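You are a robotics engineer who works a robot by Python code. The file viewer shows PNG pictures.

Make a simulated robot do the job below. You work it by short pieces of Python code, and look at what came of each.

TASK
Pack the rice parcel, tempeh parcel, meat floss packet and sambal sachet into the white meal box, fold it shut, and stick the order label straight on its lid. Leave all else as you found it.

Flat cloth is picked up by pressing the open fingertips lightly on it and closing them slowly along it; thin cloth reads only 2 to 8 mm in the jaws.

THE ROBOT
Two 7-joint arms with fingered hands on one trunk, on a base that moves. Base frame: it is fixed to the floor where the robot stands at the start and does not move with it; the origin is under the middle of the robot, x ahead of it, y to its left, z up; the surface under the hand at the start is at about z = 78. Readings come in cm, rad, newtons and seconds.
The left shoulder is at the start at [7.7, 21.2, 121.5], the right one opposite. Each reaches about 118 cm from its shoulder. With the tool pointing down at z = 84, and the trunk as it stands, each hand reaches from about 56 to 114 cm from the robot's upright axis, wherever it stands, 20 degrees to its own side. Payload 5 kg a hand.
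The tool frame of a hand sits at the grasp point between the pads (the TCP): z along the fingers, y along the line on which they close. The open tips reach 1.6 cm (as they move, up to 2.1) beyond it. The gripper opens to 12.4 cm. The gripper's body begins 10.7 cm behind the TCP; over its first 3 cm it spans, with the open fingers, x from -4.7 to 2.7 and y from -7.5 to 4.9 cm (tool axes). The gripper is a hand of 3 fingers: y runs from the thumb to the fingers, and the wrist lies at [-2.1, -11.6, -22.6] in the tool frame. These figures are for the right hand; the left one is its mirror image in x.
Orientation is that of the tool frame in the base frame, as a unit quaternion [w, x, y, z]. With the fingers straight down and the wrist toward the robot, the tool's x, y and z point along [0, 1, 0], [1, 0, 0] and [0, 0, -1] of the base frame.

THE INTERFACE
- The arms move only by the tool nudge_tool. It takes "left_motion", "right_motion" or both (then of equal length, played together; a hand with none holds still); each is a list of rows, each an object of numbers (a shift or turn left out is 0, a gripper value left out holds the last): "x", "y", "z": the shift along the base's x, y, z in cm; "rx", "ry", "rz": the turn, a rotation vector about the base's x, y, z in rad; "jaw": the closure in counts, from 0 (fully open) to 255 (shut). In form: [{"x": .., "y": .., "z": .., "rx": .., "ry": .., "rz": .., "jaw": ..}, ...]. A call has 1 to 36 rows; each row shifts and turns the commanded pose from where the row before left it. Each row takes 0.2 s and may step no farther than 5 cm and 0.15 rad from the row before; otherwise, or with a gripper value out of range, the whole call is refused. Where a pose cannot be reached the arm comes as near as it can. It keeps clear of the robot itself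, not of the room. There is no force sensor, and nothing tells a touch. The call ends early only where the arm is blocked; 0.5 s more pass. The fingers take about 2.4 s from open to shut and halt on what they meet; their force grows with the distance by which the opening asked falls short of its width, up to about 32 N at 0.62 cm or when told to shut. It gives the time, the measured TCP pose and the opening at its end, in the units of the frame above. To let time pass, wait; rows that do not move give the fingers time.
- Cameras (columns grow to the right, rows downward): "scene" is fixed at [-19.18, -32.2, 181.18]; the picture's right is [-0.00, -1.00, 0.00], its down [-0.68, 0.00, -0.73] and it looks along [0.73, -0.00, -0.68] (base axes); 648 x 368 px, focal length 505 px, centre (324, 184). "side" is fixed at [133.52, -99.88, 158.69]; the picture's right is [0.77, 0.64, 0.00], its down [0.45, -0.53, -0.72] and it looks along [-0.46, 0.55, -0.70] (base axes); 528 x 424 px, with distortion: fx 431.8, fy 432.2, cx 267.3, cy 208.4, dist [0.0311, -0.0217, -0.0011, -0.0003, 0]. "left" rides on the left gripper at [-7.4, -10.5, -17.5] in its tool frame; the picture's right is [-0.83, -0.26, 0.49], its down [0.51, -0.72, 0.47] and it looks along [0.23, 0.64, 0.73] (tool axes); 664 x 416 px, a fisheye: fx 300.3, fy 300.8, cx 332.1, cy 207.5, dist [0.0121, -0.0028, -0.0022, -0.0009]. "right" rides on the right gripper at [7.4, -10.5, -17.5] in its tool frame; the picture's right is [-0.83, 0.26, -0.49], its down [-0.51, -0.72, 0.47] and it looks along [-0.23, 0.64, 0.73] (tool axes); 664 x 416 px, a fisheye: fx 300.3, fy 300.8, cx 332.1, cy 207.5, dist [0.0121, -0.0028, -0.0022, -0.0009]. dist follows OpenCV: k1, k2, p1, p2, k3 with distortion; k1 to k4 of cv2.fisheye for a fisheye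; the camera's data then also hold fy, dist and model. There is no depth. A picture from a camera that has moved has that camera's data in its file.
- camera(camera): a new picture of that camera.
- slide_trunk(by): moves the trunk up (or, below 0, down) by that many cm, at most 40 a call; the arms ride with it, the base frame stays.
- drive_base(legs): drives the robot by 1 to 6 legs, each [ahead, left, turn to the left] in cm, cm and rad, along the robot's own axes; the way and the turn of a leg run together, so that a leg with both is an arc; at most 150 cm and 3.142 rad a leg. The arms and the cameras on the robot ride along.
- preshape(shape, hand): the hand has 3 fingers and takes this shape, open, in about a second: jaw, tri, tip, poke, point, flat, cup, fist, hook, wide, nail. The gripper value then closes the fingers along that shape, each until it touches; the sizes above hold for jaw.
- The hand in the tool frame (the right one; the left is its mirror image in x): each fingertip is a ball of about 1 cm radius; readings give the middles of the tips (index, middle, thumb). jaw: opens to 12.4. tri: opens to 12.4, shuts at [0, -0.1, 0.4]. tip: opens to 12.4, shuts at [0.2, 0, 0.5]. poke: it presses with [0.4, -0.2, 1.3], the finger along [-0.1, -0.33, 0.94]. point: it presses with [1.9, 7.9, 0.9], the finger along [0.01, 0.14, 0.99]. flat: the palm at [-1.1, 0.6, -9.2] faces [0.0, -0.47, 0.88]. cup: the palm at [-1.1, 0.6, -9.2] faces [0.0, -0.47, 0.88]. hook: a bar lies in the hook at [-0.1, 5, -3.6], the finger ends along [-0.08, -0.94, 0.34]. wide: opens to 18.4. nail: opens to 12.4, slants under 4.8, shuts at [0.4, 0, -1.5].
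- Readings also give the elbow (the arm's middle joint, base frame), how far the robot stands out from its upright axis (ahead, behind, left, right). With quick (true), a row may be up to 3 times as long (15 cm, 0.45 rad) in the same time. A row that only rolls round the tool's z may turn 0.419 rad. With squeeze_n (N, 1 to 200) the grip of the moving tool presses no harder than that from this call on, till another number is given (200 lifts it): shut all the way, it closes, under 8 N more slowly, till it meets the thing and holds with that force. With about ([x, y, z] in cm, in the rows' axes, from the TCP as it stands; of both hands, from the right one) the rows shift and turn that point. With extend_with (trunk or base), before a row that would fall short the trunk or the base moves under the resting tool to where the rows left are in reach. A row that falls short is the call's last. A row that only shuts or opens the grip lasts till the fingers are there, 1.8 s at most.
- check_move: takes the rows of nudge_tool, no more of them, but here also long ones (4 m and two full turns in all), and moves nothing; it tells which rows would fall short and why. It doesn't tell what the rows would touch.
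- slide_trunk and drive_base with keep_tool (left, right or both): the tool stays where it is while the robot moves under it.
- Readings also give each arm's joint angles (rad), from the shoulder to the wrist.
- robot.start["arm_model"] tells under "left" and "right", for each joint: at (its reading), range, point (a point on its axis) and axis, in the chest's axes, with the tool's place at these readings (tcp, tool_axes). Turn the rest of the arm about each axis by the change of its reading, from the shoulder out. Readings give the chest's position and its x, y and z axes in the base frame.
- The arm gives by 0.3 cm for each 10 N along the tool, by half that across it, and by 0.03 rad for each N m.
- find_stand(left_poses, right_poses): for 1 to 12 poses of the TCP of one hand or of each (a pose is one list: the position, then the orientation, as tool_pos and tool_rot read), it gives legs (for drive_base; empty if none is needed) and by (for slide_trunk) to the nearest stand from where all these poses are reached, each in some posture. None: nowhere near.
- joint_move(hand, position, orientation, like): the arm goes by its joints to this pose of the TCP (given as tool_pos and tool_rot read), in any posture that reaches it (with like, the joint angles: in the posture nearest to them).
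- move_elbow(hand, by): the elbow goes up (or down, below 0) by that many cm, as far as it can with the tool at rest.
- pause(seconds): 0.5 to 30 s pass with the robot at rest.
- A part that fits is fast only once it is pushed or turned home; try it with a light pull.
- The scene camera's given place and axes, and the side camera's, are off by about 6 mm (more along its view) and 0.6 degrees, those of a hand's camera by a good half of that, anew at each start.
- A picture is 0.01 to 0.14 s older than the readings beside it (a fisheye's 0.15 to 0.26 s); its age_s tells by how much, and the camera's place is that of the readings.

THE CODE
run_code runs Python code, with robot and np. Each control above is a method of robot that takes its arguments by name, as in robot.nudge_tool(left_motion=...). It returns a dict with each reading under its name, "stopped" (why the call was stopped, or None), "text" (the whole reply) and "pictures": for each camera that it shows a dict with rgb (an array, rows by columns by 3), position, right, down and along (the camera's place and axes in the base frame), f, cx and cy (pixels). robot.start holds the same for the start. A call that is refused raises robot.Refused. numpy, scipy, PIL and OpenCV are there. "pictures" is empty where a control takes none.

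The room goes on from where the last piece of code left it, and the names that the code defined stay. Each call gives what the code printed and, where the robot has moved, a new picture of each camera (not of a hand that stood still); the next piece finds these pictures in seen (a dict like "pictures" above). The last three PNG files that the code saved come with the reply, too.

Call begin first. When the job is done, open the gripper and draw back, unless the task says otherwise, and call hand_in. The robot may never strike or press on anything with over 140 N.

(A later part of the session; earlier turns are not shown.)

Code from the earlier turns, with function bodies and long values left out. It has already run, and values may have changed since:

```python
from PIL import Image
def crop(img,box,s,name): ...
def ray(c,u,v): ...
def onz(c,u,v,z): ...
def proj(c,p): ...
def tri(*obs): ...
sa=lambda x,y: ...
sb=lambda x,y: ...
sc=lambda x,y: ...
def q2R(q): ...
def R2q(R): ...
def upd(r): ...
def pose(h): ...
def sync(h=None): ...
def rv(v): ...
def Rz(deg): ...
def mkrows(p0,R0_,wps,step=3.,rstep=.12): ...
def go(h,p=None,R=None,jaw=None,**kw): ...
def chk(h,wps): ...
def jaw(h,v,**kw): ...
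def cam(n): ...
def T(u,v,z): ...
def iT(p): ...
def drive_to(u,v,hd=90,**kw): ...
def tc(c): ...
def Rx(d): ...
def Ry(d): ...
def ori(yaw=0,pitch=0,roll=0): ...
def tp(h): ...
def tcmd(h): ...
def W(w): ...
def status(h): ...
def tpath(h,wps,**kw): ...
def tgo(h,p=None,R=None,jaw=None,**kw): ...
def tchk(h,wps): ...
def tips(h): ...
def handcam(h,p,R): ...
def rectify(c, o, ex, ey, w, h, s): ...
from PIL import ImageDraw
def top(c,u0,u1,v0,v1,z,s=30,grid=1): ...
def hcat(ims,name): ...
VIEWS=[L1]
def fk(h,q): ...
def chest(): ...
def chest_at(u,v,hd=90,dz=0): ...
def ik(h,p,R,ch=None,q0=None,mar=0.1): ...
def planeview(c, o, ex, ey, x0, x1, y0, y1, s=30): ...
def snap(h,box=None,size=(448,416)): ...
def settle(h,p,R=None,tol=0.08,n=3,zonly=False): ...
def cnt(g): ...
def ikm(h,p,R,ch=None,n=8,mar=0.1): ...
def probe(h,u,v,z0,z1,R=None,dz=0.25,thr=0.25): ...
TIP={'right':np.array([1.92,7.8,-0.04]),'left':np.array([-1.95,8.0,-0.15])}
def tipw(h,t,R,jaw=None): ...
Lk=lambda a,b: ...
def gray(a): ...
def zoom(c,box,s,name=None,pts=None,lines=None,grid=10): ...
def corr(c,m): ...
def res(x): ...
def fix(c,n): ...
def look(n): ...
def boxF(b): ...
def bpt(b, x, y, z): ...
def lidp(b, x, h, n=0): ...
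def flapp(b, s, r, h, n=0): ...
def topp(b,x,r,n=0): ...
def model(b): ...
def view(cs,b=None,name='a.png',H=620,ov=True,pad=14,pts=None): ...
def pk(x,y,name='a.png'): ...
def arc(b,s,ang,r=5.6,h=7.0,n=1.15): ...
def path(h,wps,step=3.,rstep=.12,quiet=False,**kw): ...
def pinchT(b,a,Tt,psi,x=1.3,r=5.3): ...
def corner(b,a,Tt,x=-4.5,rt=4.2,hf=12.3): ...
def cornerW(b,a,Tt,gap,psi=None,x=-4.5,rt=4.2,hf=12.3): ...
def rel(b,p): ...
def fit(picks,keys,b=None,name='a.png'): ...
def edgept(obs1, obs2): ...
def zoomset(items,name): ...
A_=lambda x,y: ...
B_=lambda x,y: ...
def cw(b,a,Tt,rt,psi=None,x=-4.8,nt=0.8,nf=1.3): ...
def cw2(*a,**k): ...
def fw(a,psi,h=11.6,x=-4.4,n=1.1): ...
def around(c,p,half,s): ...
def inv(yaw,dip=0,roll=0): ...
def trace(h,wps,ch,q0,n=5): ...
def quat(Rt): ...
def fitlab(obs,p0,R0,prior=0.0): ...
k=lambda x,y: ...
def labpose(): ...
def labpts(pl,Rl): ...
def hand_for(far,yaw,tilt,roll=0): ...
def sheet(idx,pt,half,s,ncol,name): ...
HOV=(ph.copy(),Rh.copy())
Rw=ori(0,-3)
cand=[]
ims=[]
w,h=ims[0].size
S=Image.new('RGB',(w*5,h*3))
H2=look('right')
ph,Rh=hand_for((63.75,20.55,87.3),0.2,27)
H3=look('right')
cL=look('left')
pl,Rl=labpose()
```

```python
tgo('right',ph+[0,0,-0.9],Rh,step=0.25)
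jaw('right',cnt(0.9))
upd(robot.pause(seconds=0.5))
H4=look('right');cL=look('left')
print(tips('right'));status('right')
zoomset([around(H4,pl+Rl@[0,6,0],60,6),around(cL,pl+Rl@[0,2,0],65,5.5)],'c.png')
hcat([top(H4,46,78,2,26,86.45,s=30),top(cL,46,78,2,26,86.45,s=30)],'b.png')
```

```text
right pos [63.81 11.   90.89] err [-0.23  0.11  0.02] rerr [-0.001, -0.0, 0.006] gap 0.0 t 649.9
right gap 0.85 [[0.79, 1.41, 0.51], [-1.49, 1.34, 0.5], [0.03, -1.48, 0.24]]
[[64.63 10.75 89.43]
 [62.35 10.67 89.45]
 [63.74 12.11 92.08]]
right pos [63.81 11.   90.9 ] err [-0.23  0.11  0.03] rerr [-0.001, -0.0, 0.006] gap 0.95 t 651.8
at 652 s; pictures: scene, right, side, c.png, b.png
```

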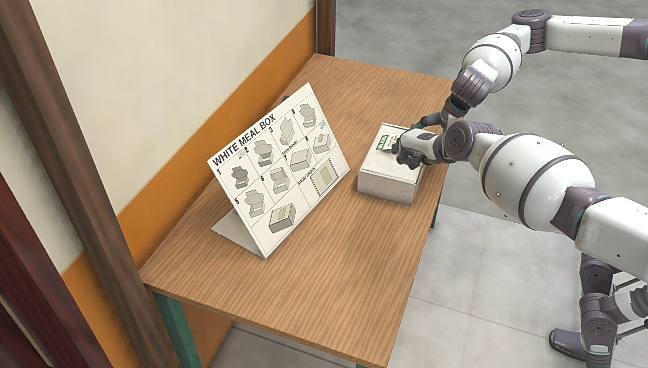

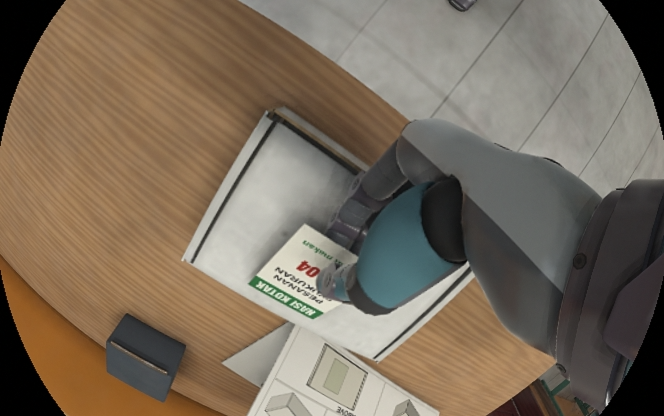

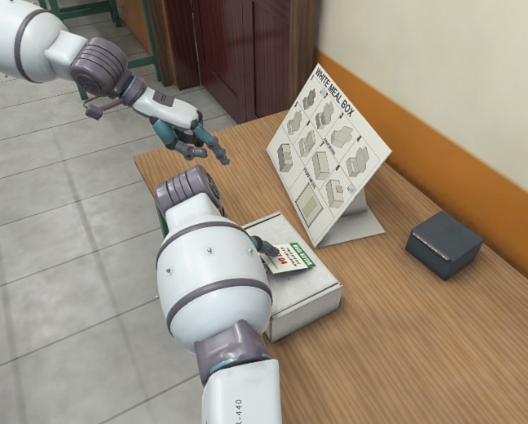

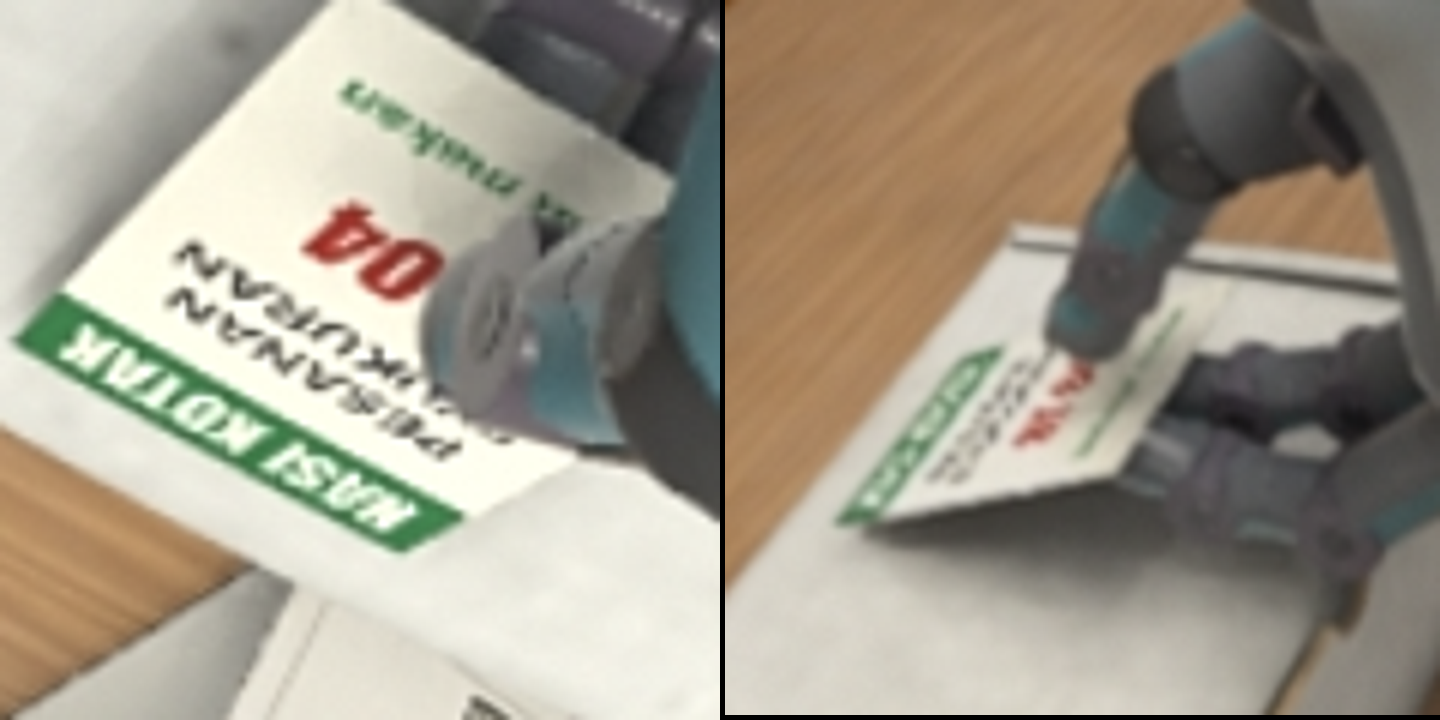

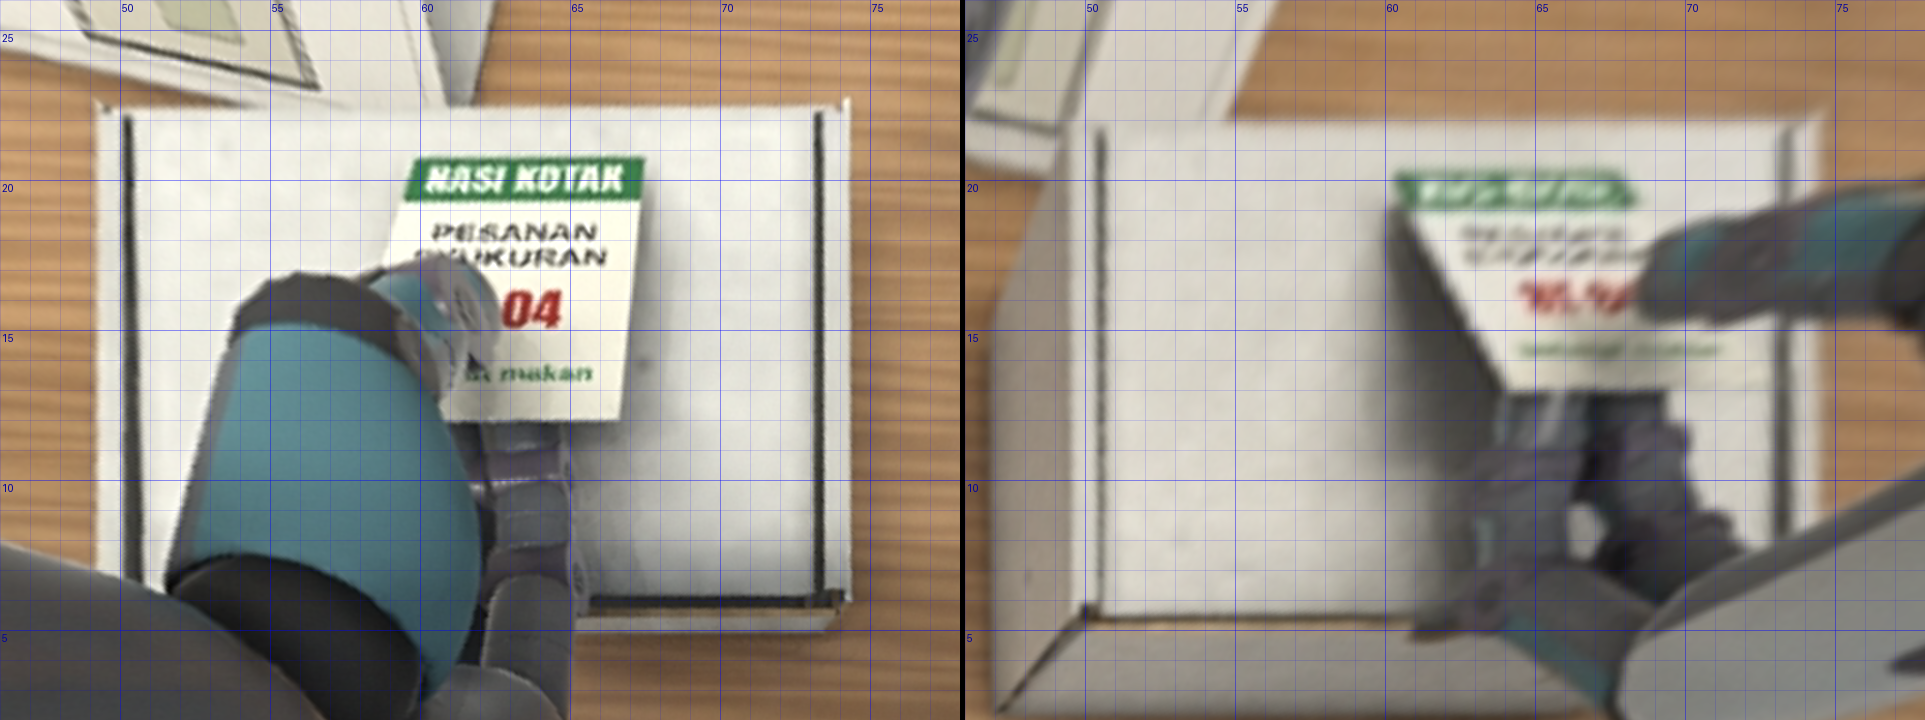

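```python
pr=ph+[0,0,-0.9]
tgo('right',pr+[0,-0.7,0.0],Rh,step=0.35)
H4=look('right');cL=look('left')
print(tips('right'))
hcat([top(H4,46,78,2,26,86.45,s=30),top(cL,46,78,2,26,86.45,s=30)],'b.png')
```

```text
right pos [63.91 10.26 90.88] err [-0.13  0.07  0.01] rerr [-0.001, -0.0, 0.006] gap 0.96 t 652.5
[[64.72 10.01 89.41]
 [62.44  9.94 89.43]
 [63.83 11.38 92.06]]
at 653 s; pictures: scene, right, side, b.png
```

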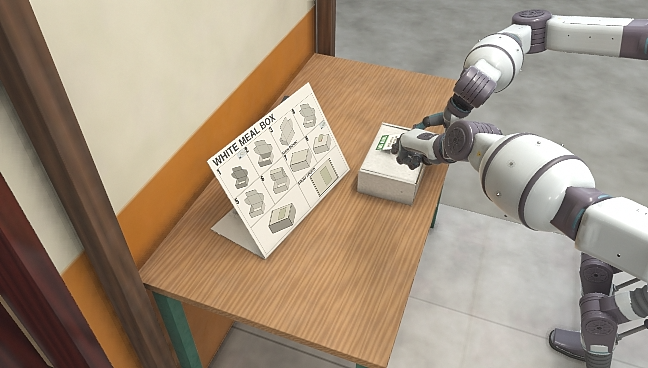

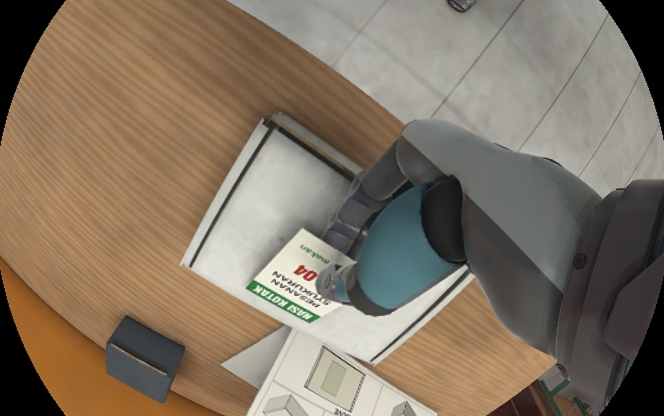

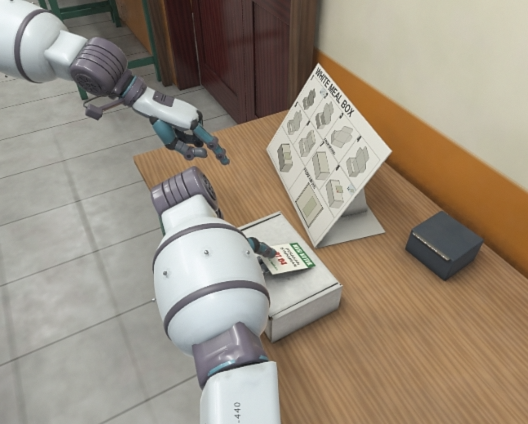

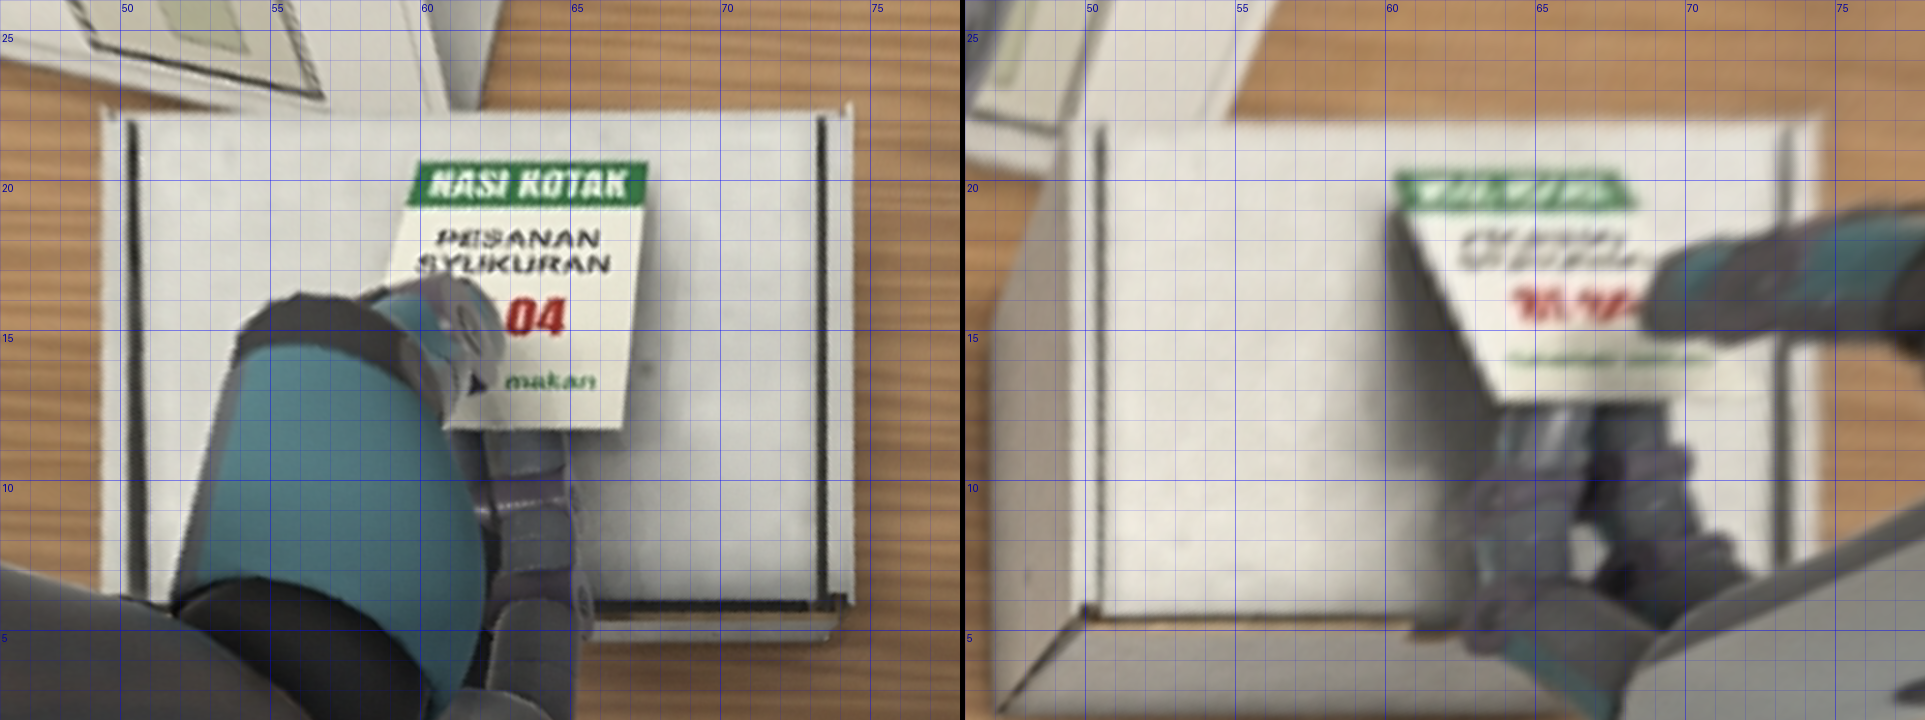

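```python
tgo('right',pr+[0,-0.45,-0.1],Rh,step=0.35)
jaw('right',255,squeeze_n=4)
tgo('right',pr+[0,-0.45,0.2],Rh,step=0.3)
tgo('right',pr+[0.05,-1.15,0.2],Rh,step=0.3)
tgo('right',pr+[0.05,-1.15,-0.1],Rh,step=0.3)
H4=look('right');cL=look('left')
print(tips('right'))
hcat([top(H4,46,78,2,26,86.45,s=30),top(cL,46,78,2,26,86.45,s=30)],'b.png')
```

```text
right pos [64.04 10.6  90.73] err [-0.    0.16 -0.04] rerr [-0.001, -0.0, 0.006] gap 0.96 t 653.0
right gap 0.0 [[0.81, 0.7, 0.49], [-1.48, 0.67, 0.46], [-0.05, -1.03, 0.31]]
right pos [63.97 10.6  91.1 ] err [-0.07  0.16  0.03] rerr [-0.001, -0.0, 0.006] gap 0.0 t 654.8
right pos [64.    9.76 91.03] err [-0.09  0.02 -0.04] rerr [-0.001, -0.0, 0.006] gap 0.0 t 655.9
right pos [63.9   9.79 90.75] err [-0.19  0.05 -0.02] rerr [-0.001, -0.0, 0.006] gap 0.0 t 656.3
[[64.71  9.88 89.91]
 [62.32  9.86 89.94]
 [63.89 10.65 91.5 ]]
at 656 s; pictures: scene, right, side, b.png
```

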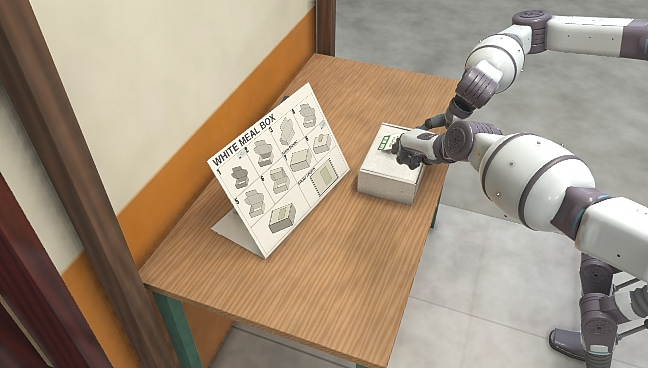

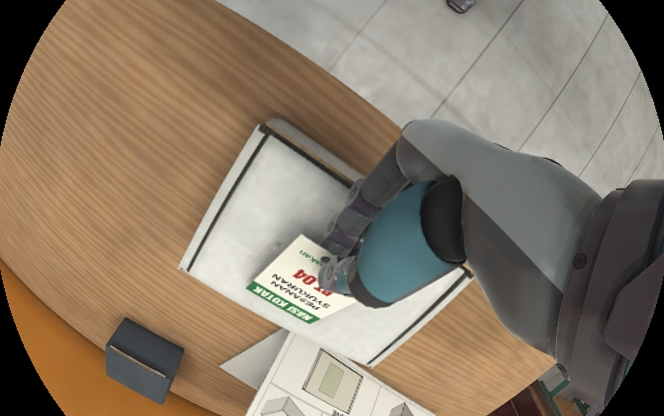

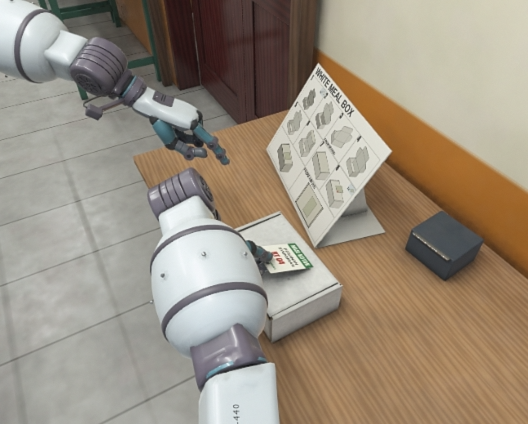

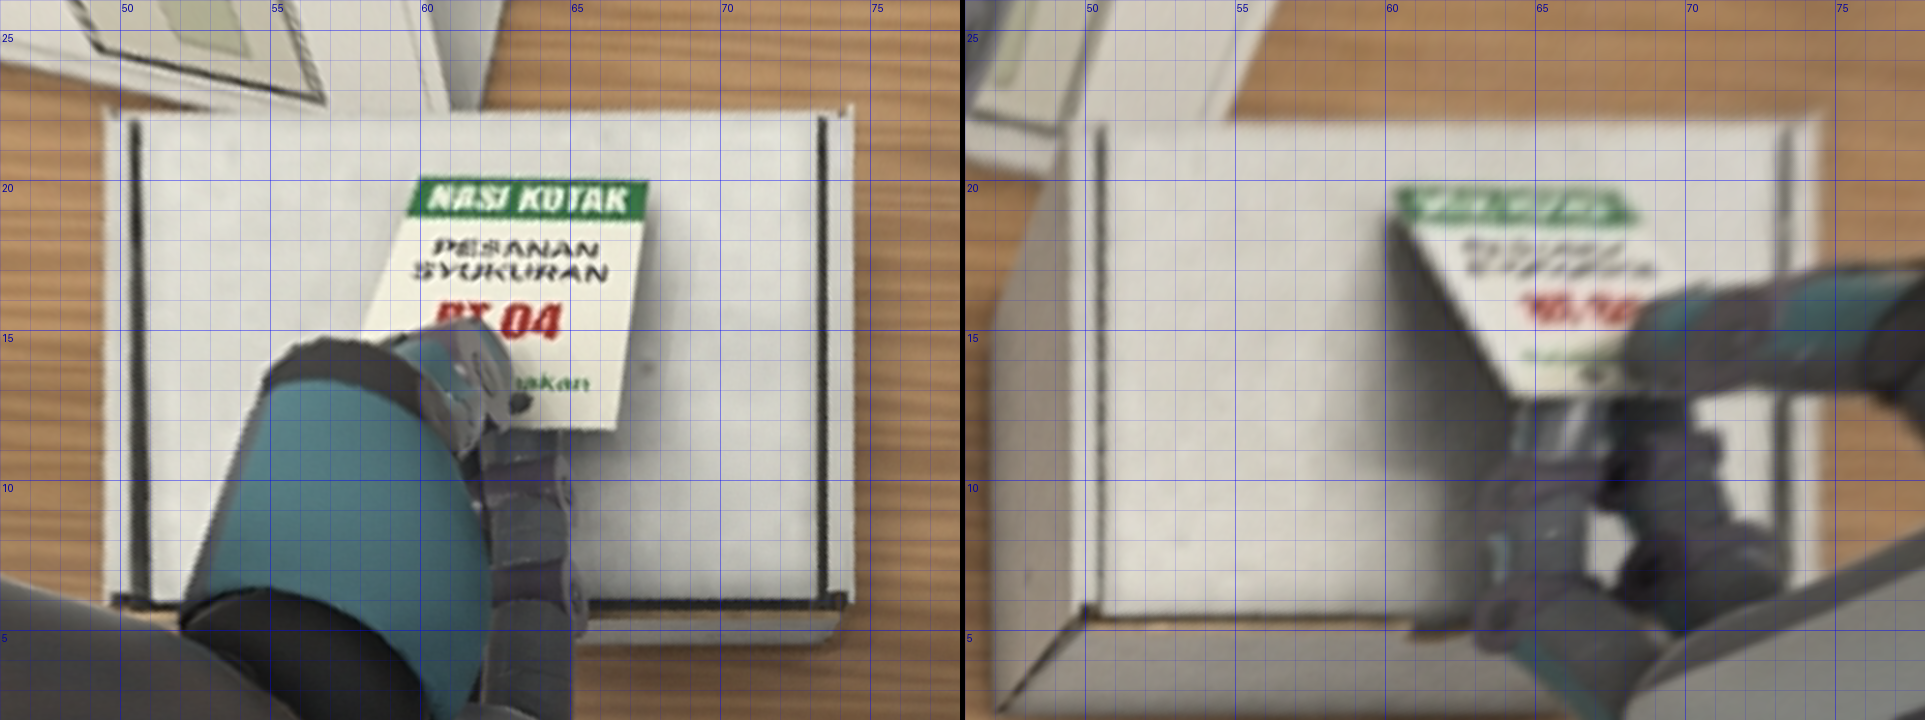

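```python
pr=pr+[0.05,-1.15,-0.1];cfar=np.array([63.8,20.05,86.4])
pr=cfar+Rz(1.3)@(pr-cfar)+[0,-0.1,0];Rh=Rz(1.3)@Rh
tgo('right',pr,Rh,step=0.2)
H4=look('right')
jaw('right',cnt(0.9))
tgo('right',pr+[0,-0.6,0],Rh,step=0.3)
H5=look('right');cL=look('left')
print(tips('right'))
hcat([top(H4,46,78,2,26,86.45,s=30),top(H5,46,78,2,26,86.45,s=30)],'b.png')
```

```text
right pos [64.24  9.63 90.74] err [-0.08 -0.02 -0.03] rerr [-0.007, -0.002, 0.004] gap 0.0 t 657.2
right gap 0.71 [[0.86, 1.37, 0.49], [-1.44, 1.48, 0.45], [-0.01, -1.58, 0.42]]
right pos [64.23  9.06 90.8 ] err [-0.09  0.01  0.03] rerr [-0.007, -0.002, 0.004] gap 0.77 t 659.0
[[65.12  8.83 89.38]
 [62.8   8.71 89.15]
 [64.14 10.23 91.94]]
at 659 s; pictures: scene, right, side, b.png
```

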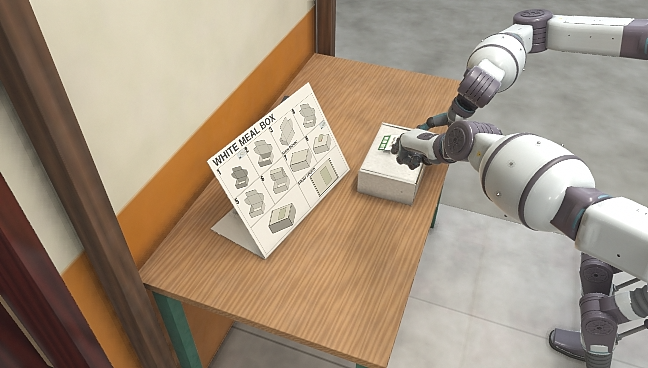

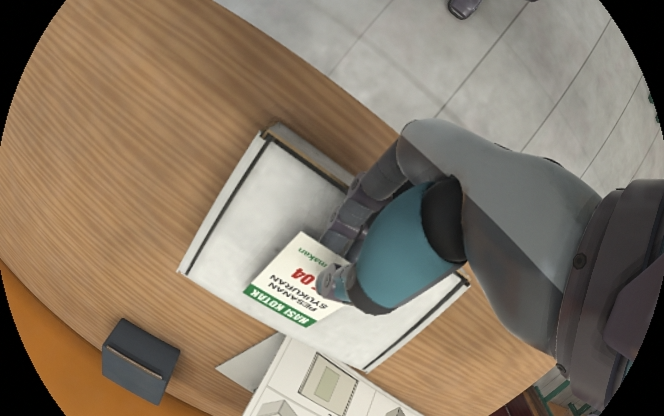

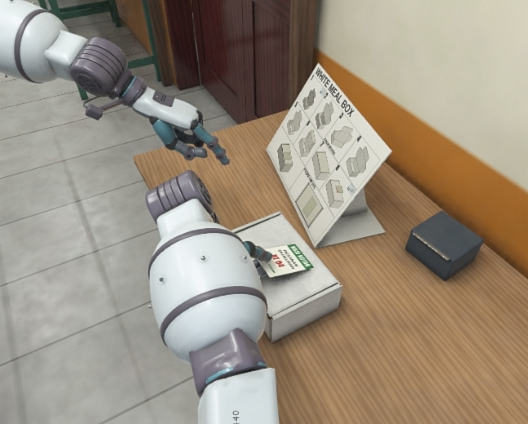

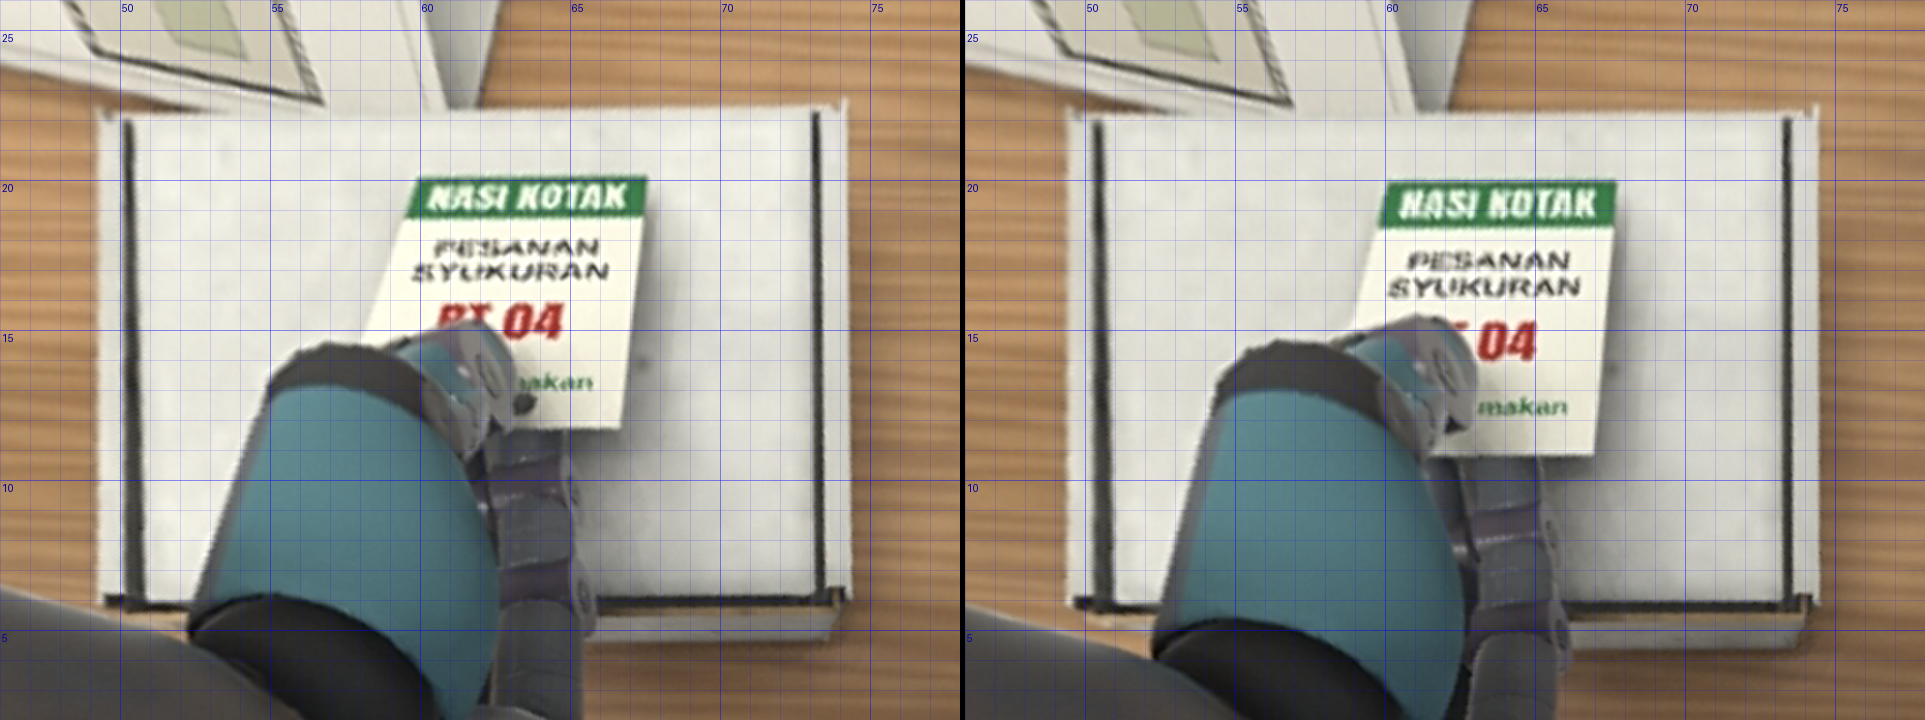

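```python
tgo('right',pr+[0,-3.6,0],Rh,step=0.35)
tgo('right',pr+[0,-6,1.0],Rh,step=0.8)
H5=look('right');cL=look('left')
hcat([top(H5,46,78,2,26,86.45,s=30),top(cL,46,78,2,26,86.45,s=30)],'b.png')
```

```text
right pos [64.31  6.21 90.66] err [-0.02  0.16 -0.11] rerr [-0.007, -0.002, 0.004] gap 0.77 t 661.1
right pos [64.26  3.78 91.83] err [-0.06  0.13  0.06] rerr [-0.007, -0.002, 0.004] gap 0.77 t 662.3
at 662 s; pictures: scene, right, side, b.png
```

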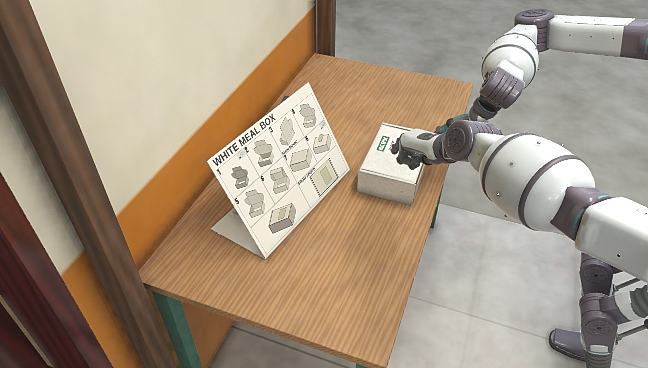

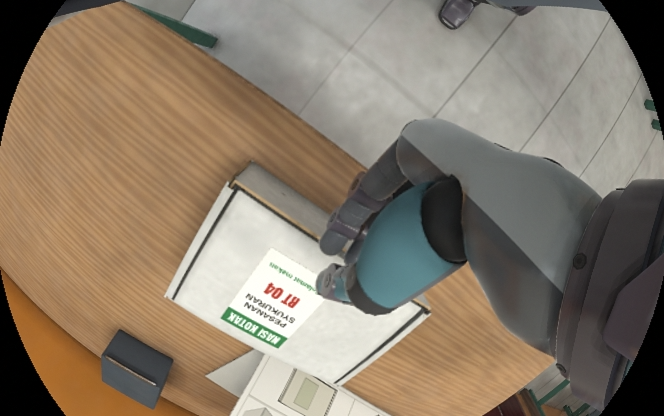

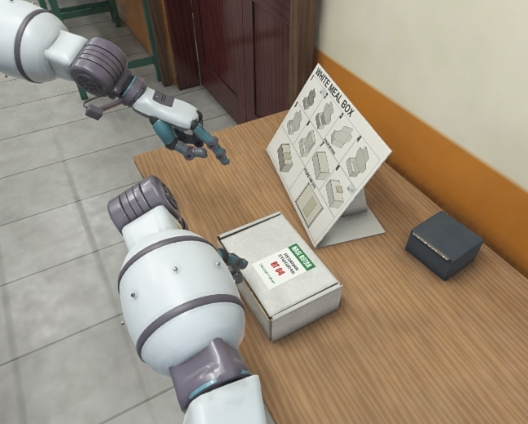

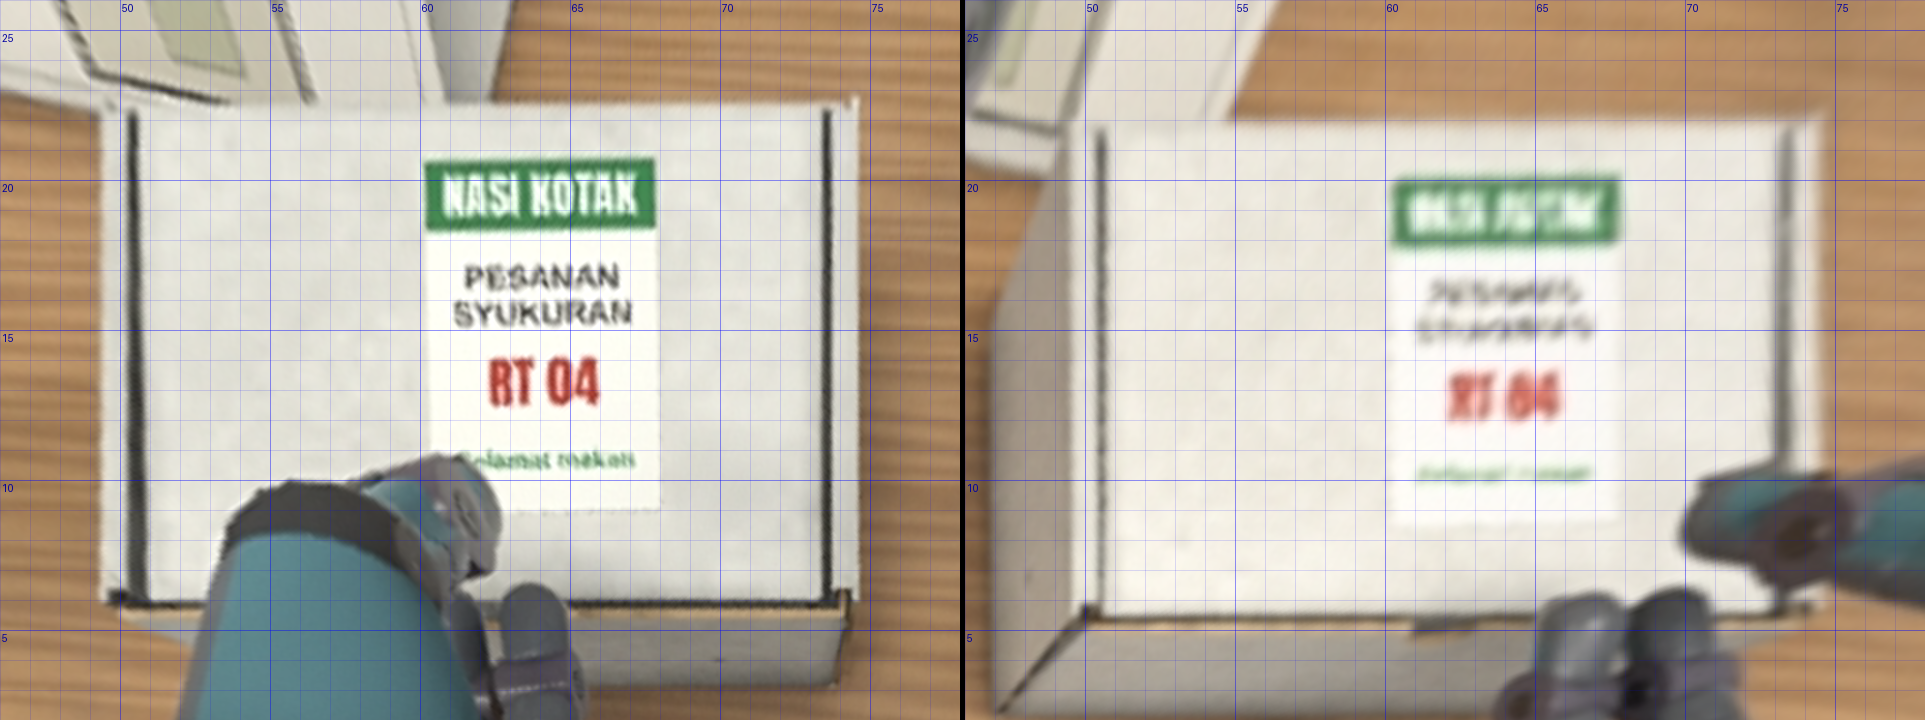

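```python
tpath('right',[(pr+[0,-6,6],Rh),((80,6,99),inv(15,35))],step=2.0)
Rpr=ori(-15,3)
tpath('left',[tipw('left',(55,13,97),Rpr),tipw('left',(64,14.3,90),Rpr)],step=2.5)
def press(u,v,z0=88.0,z1=86.6,dz=0.2,thr=0.3,verbose=True):
    tpath('left',[tipw('left',(u,v,z0+0.5),Rpr)],step=1.0,quiet=True)
    for z in np.arange(z0,z1,-dz):
        tpath('left',[tipw('left',(u,v,z),Rpr)],quiet=True)
        p,R=tp('left');t=tips('left')[0];tn=p+R@TIP['left']
        if verbose: print(round(z,2),'tip',t,'tcp-lag',round(tn[2]-z,2),'tip-lag',round(t[2]-z,2))
        if t[2]-z>thr: break
    return z
zc=press(64,14.3)
H6=look('right');cL=look('left');cS=look('side')
hcat([top(H6,46,78,2,26,86.45,s=30),zoom(cS,around(cS,(62,14,86),70,5)[1],5,grid=0)],'b.png')
```

```text
right pos [79.73  6.17 99.13] err [-0.27  0.17  0.13] rerr [-0.004, 0.002, 0.006] gap 0.77 t 665.2
left pos [60.16  7.36 89.65] err [-0.06  0.01  0.05] rerr [-0.004, 0.012, -0.003] gap 0.0 t 667.9
88.0 tip [64.12 14.49 87.93] tcp-lag -0.11 tip-lag -0.07
87.8 tip [64.2  14.46 87.84] tcp-lag 0.0 tip-lag 0.04
87.6 tip [64.23 14.36 87.62] tcp-lag -0.02 tip-lag 0.02
87.4 tip [64.15 14.46 87.39] tcp-lag -0.05 tip-lag -0.01
87.2 tip [64.29 14.61 87.33] tcp-lag 0.1 tip-lag 0.13
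87.0 tip [64.29 14.18 87.09] tcp-lag 0.06 tip-lag 0.09
86.8 tip [64.11 14.44 87.27] tcp-lag 0.47 tip-lag 0.47
at 674 s; pictures: scene, right, left, side, b.png
```

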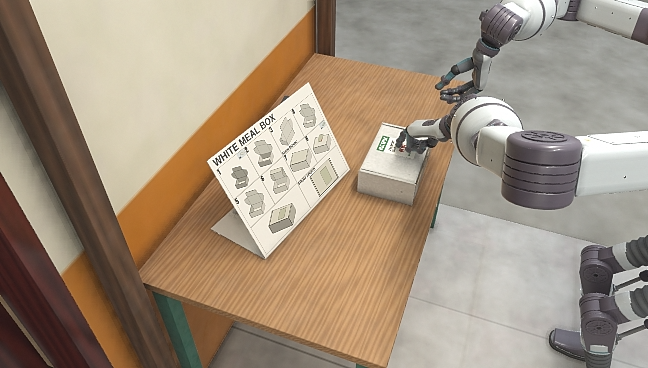

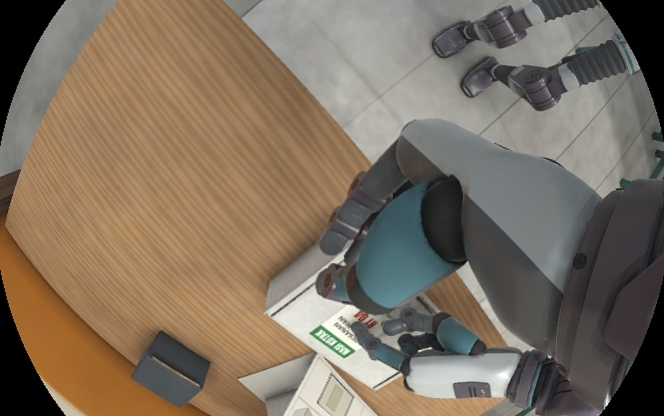

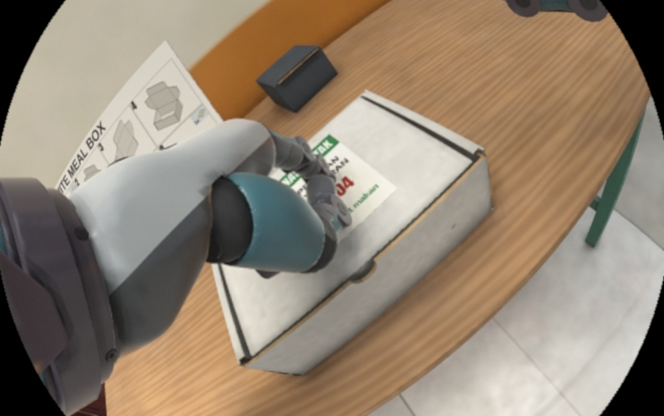

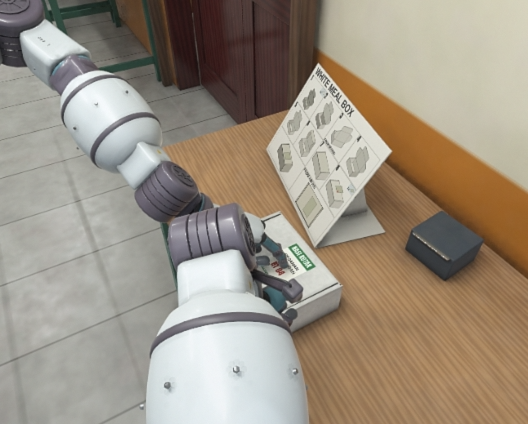

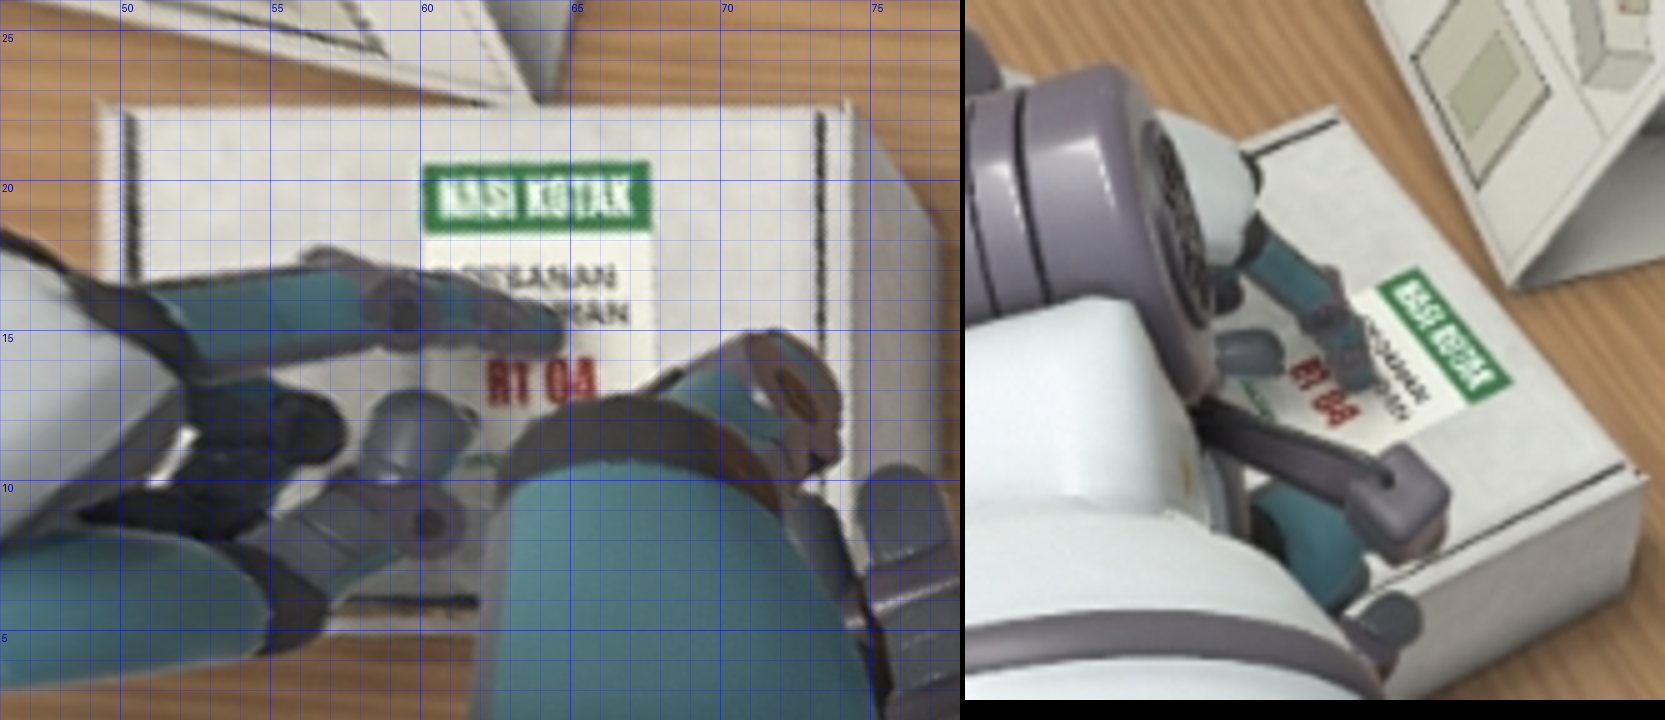

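```python
upd(robot.pause(seconds=1.5))
tpath('left',[tipw('left',(64,14.3,88.6),Rpr)],step=1.0,quiet=True)
tgo('right',(96,8,103),inv(20,35),step=2.5)
for (u,v) in [(64,18.4),(61.6,18.8),(66.3,18.8),(66.3,14.3),(61.6,14.3),(61.6,10),(64,10.2),(66.3,10)]:
    tpath('left',[tipw('left',(u,v,88.6),Rpr)],step=1.2,quiet=True)
    tpath('left',[tipw('left',(u,v,87.6),Rpr)],step=0.5,quiet=True)
    tpath('left',[tipw('left',(u,v,86.85),Rpr)],step=0.25,quiet=True)
    upd(robot.pause(seconds=0.8));print((u,v),tips('left')[0])
    tpath('left',[tipw('left',(u,v,88.6),Rpr)],step=1.0,quiet=True)
tpath('left',[tipw('left',(56,14,92),Rpr)],step=2.0,quiet=True)
H6=look('right');cL=look('left');cS=look('side')
hcat([top(cL,46,78,2,26,86.45,s=30),top(cS,46,78,2,26,86.45,s=30)],'b.png')
```

```text
right pos [ 95.86   8.02 103.06] err [-0.14  0.02  0.06] rerr [-0.005, 0.003, -0.001] gap 0.77 t 678.1
(64, 18.4) [64.18 18.68 87.25]
(61.6, 18.8) [61.85 18.97 87.26]
(66.3, 18.8) [66.52 18.88 87.28]
(66.3, 14.3) [66.6  14.43 87.07]
(61.6, 14.3) [61.76 14.51 87.12]
(61.6, 10) [61.88 10.08 87.03]
(64, 10.2) [64.12 10.21 87.07]
(66.3, 10) [66.42 10.16 87.1 ]
at 716 s; pictures: scene, right, left, side, b.png
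```

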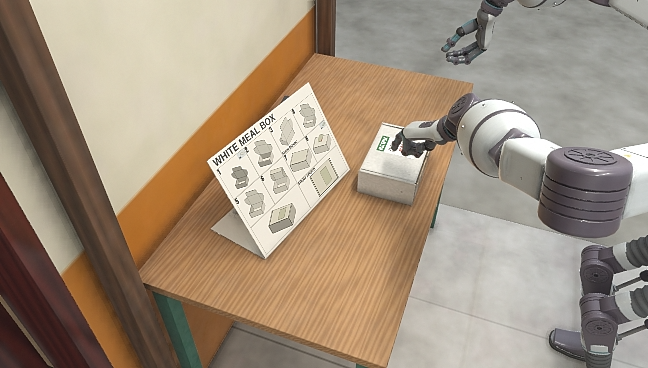

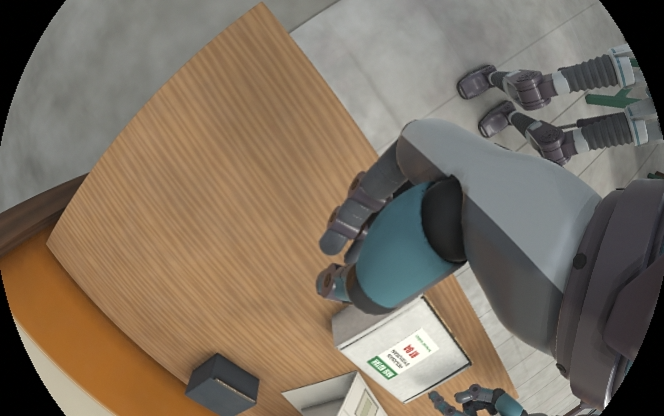

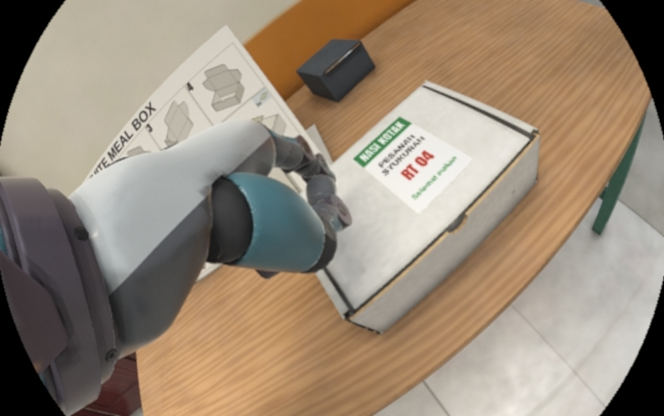

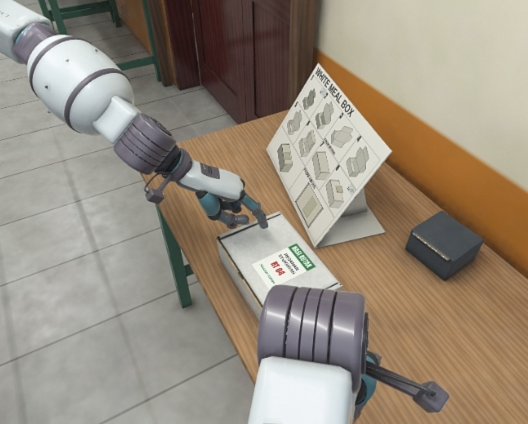

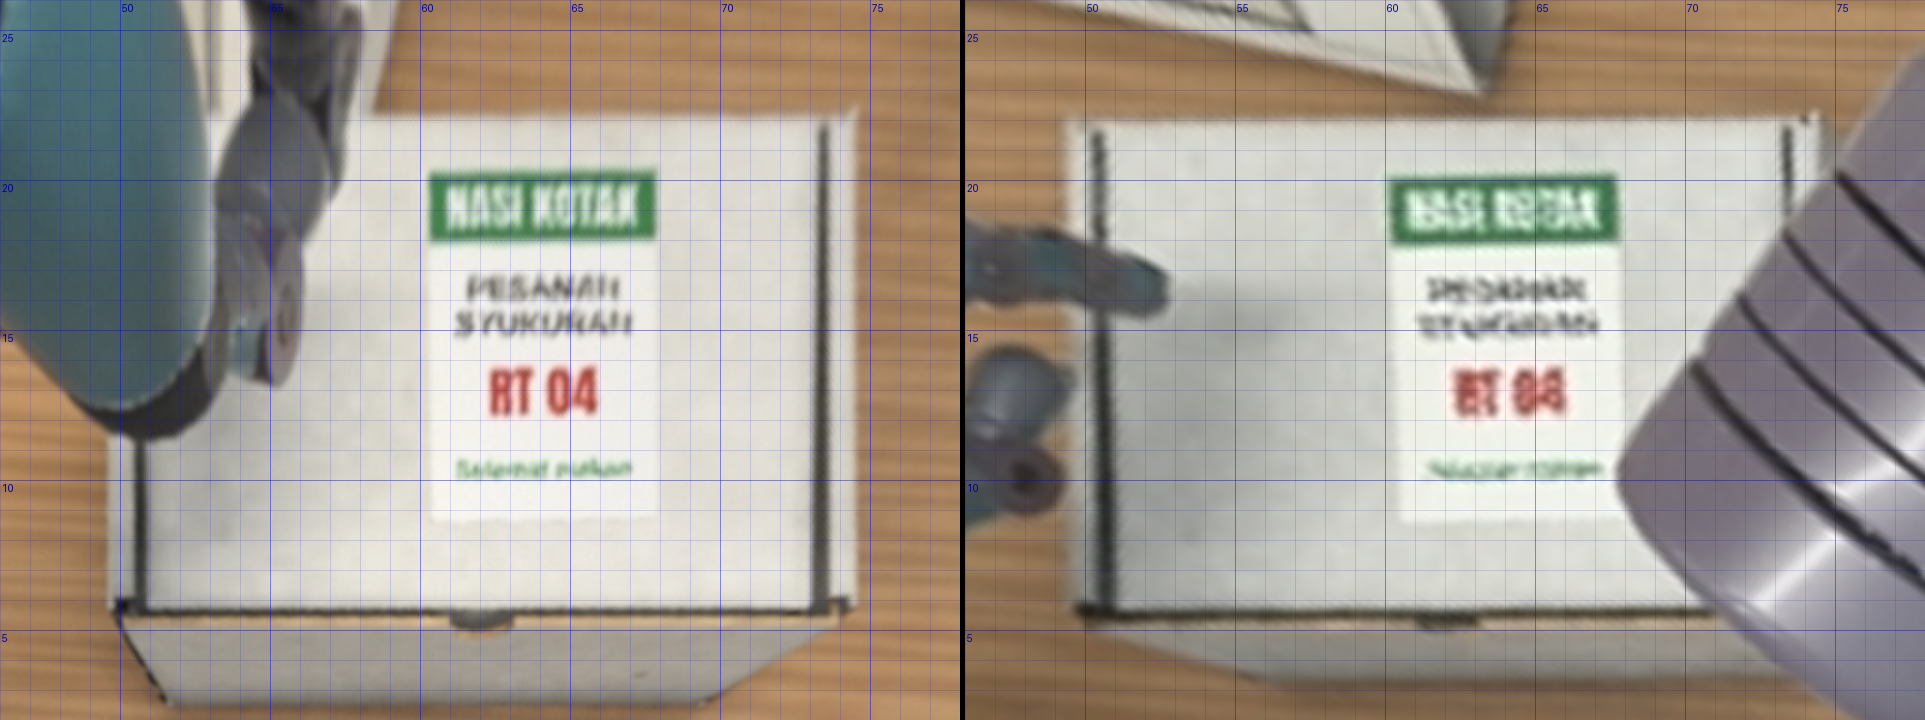

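```python
tpath('left',[tipw('left',(64,14.0,89),Rpr)],step=2.0,quiet=True)
tpath('left',[tipw('left',(64,14.0,87.7),Rpr)],step=0.5,quiet=True)
tpath('left',[tipw('left',(64,14.0,87.05),Rpr)],step=0.25,quiet=True);print(tips('left')[0])
A1=look('left');B1=look('right')
tpath('left',[tipw('left',(64,13.2,87.05),Rpr)],step=0.2,quiet=True);print(tips('left')[0])
A2=look('left');B2=look('right')
tpath('left',[tipw('left',(64,13.2,88.8),Rpr),tipw('left',(56,14,92),Rpr)],step=1.0,quiet=True)
cL2=look('left');cS2=look('side')
hcat([top(cL,52,78,2,26,86.45,s=30),top(cL2,52,78,2,26,86.45,s=30)],'b.png')
hcat([top(B1,48,78,2,26,86.45,s=26),top(B2,48,78,2,26,86.45,s=26)],'a.png')
```

```text
[64.31 14.13 87.26]
[64.2  13.26 87.31]
at 723 s; pictures: scene, side, b.png, a.png
```

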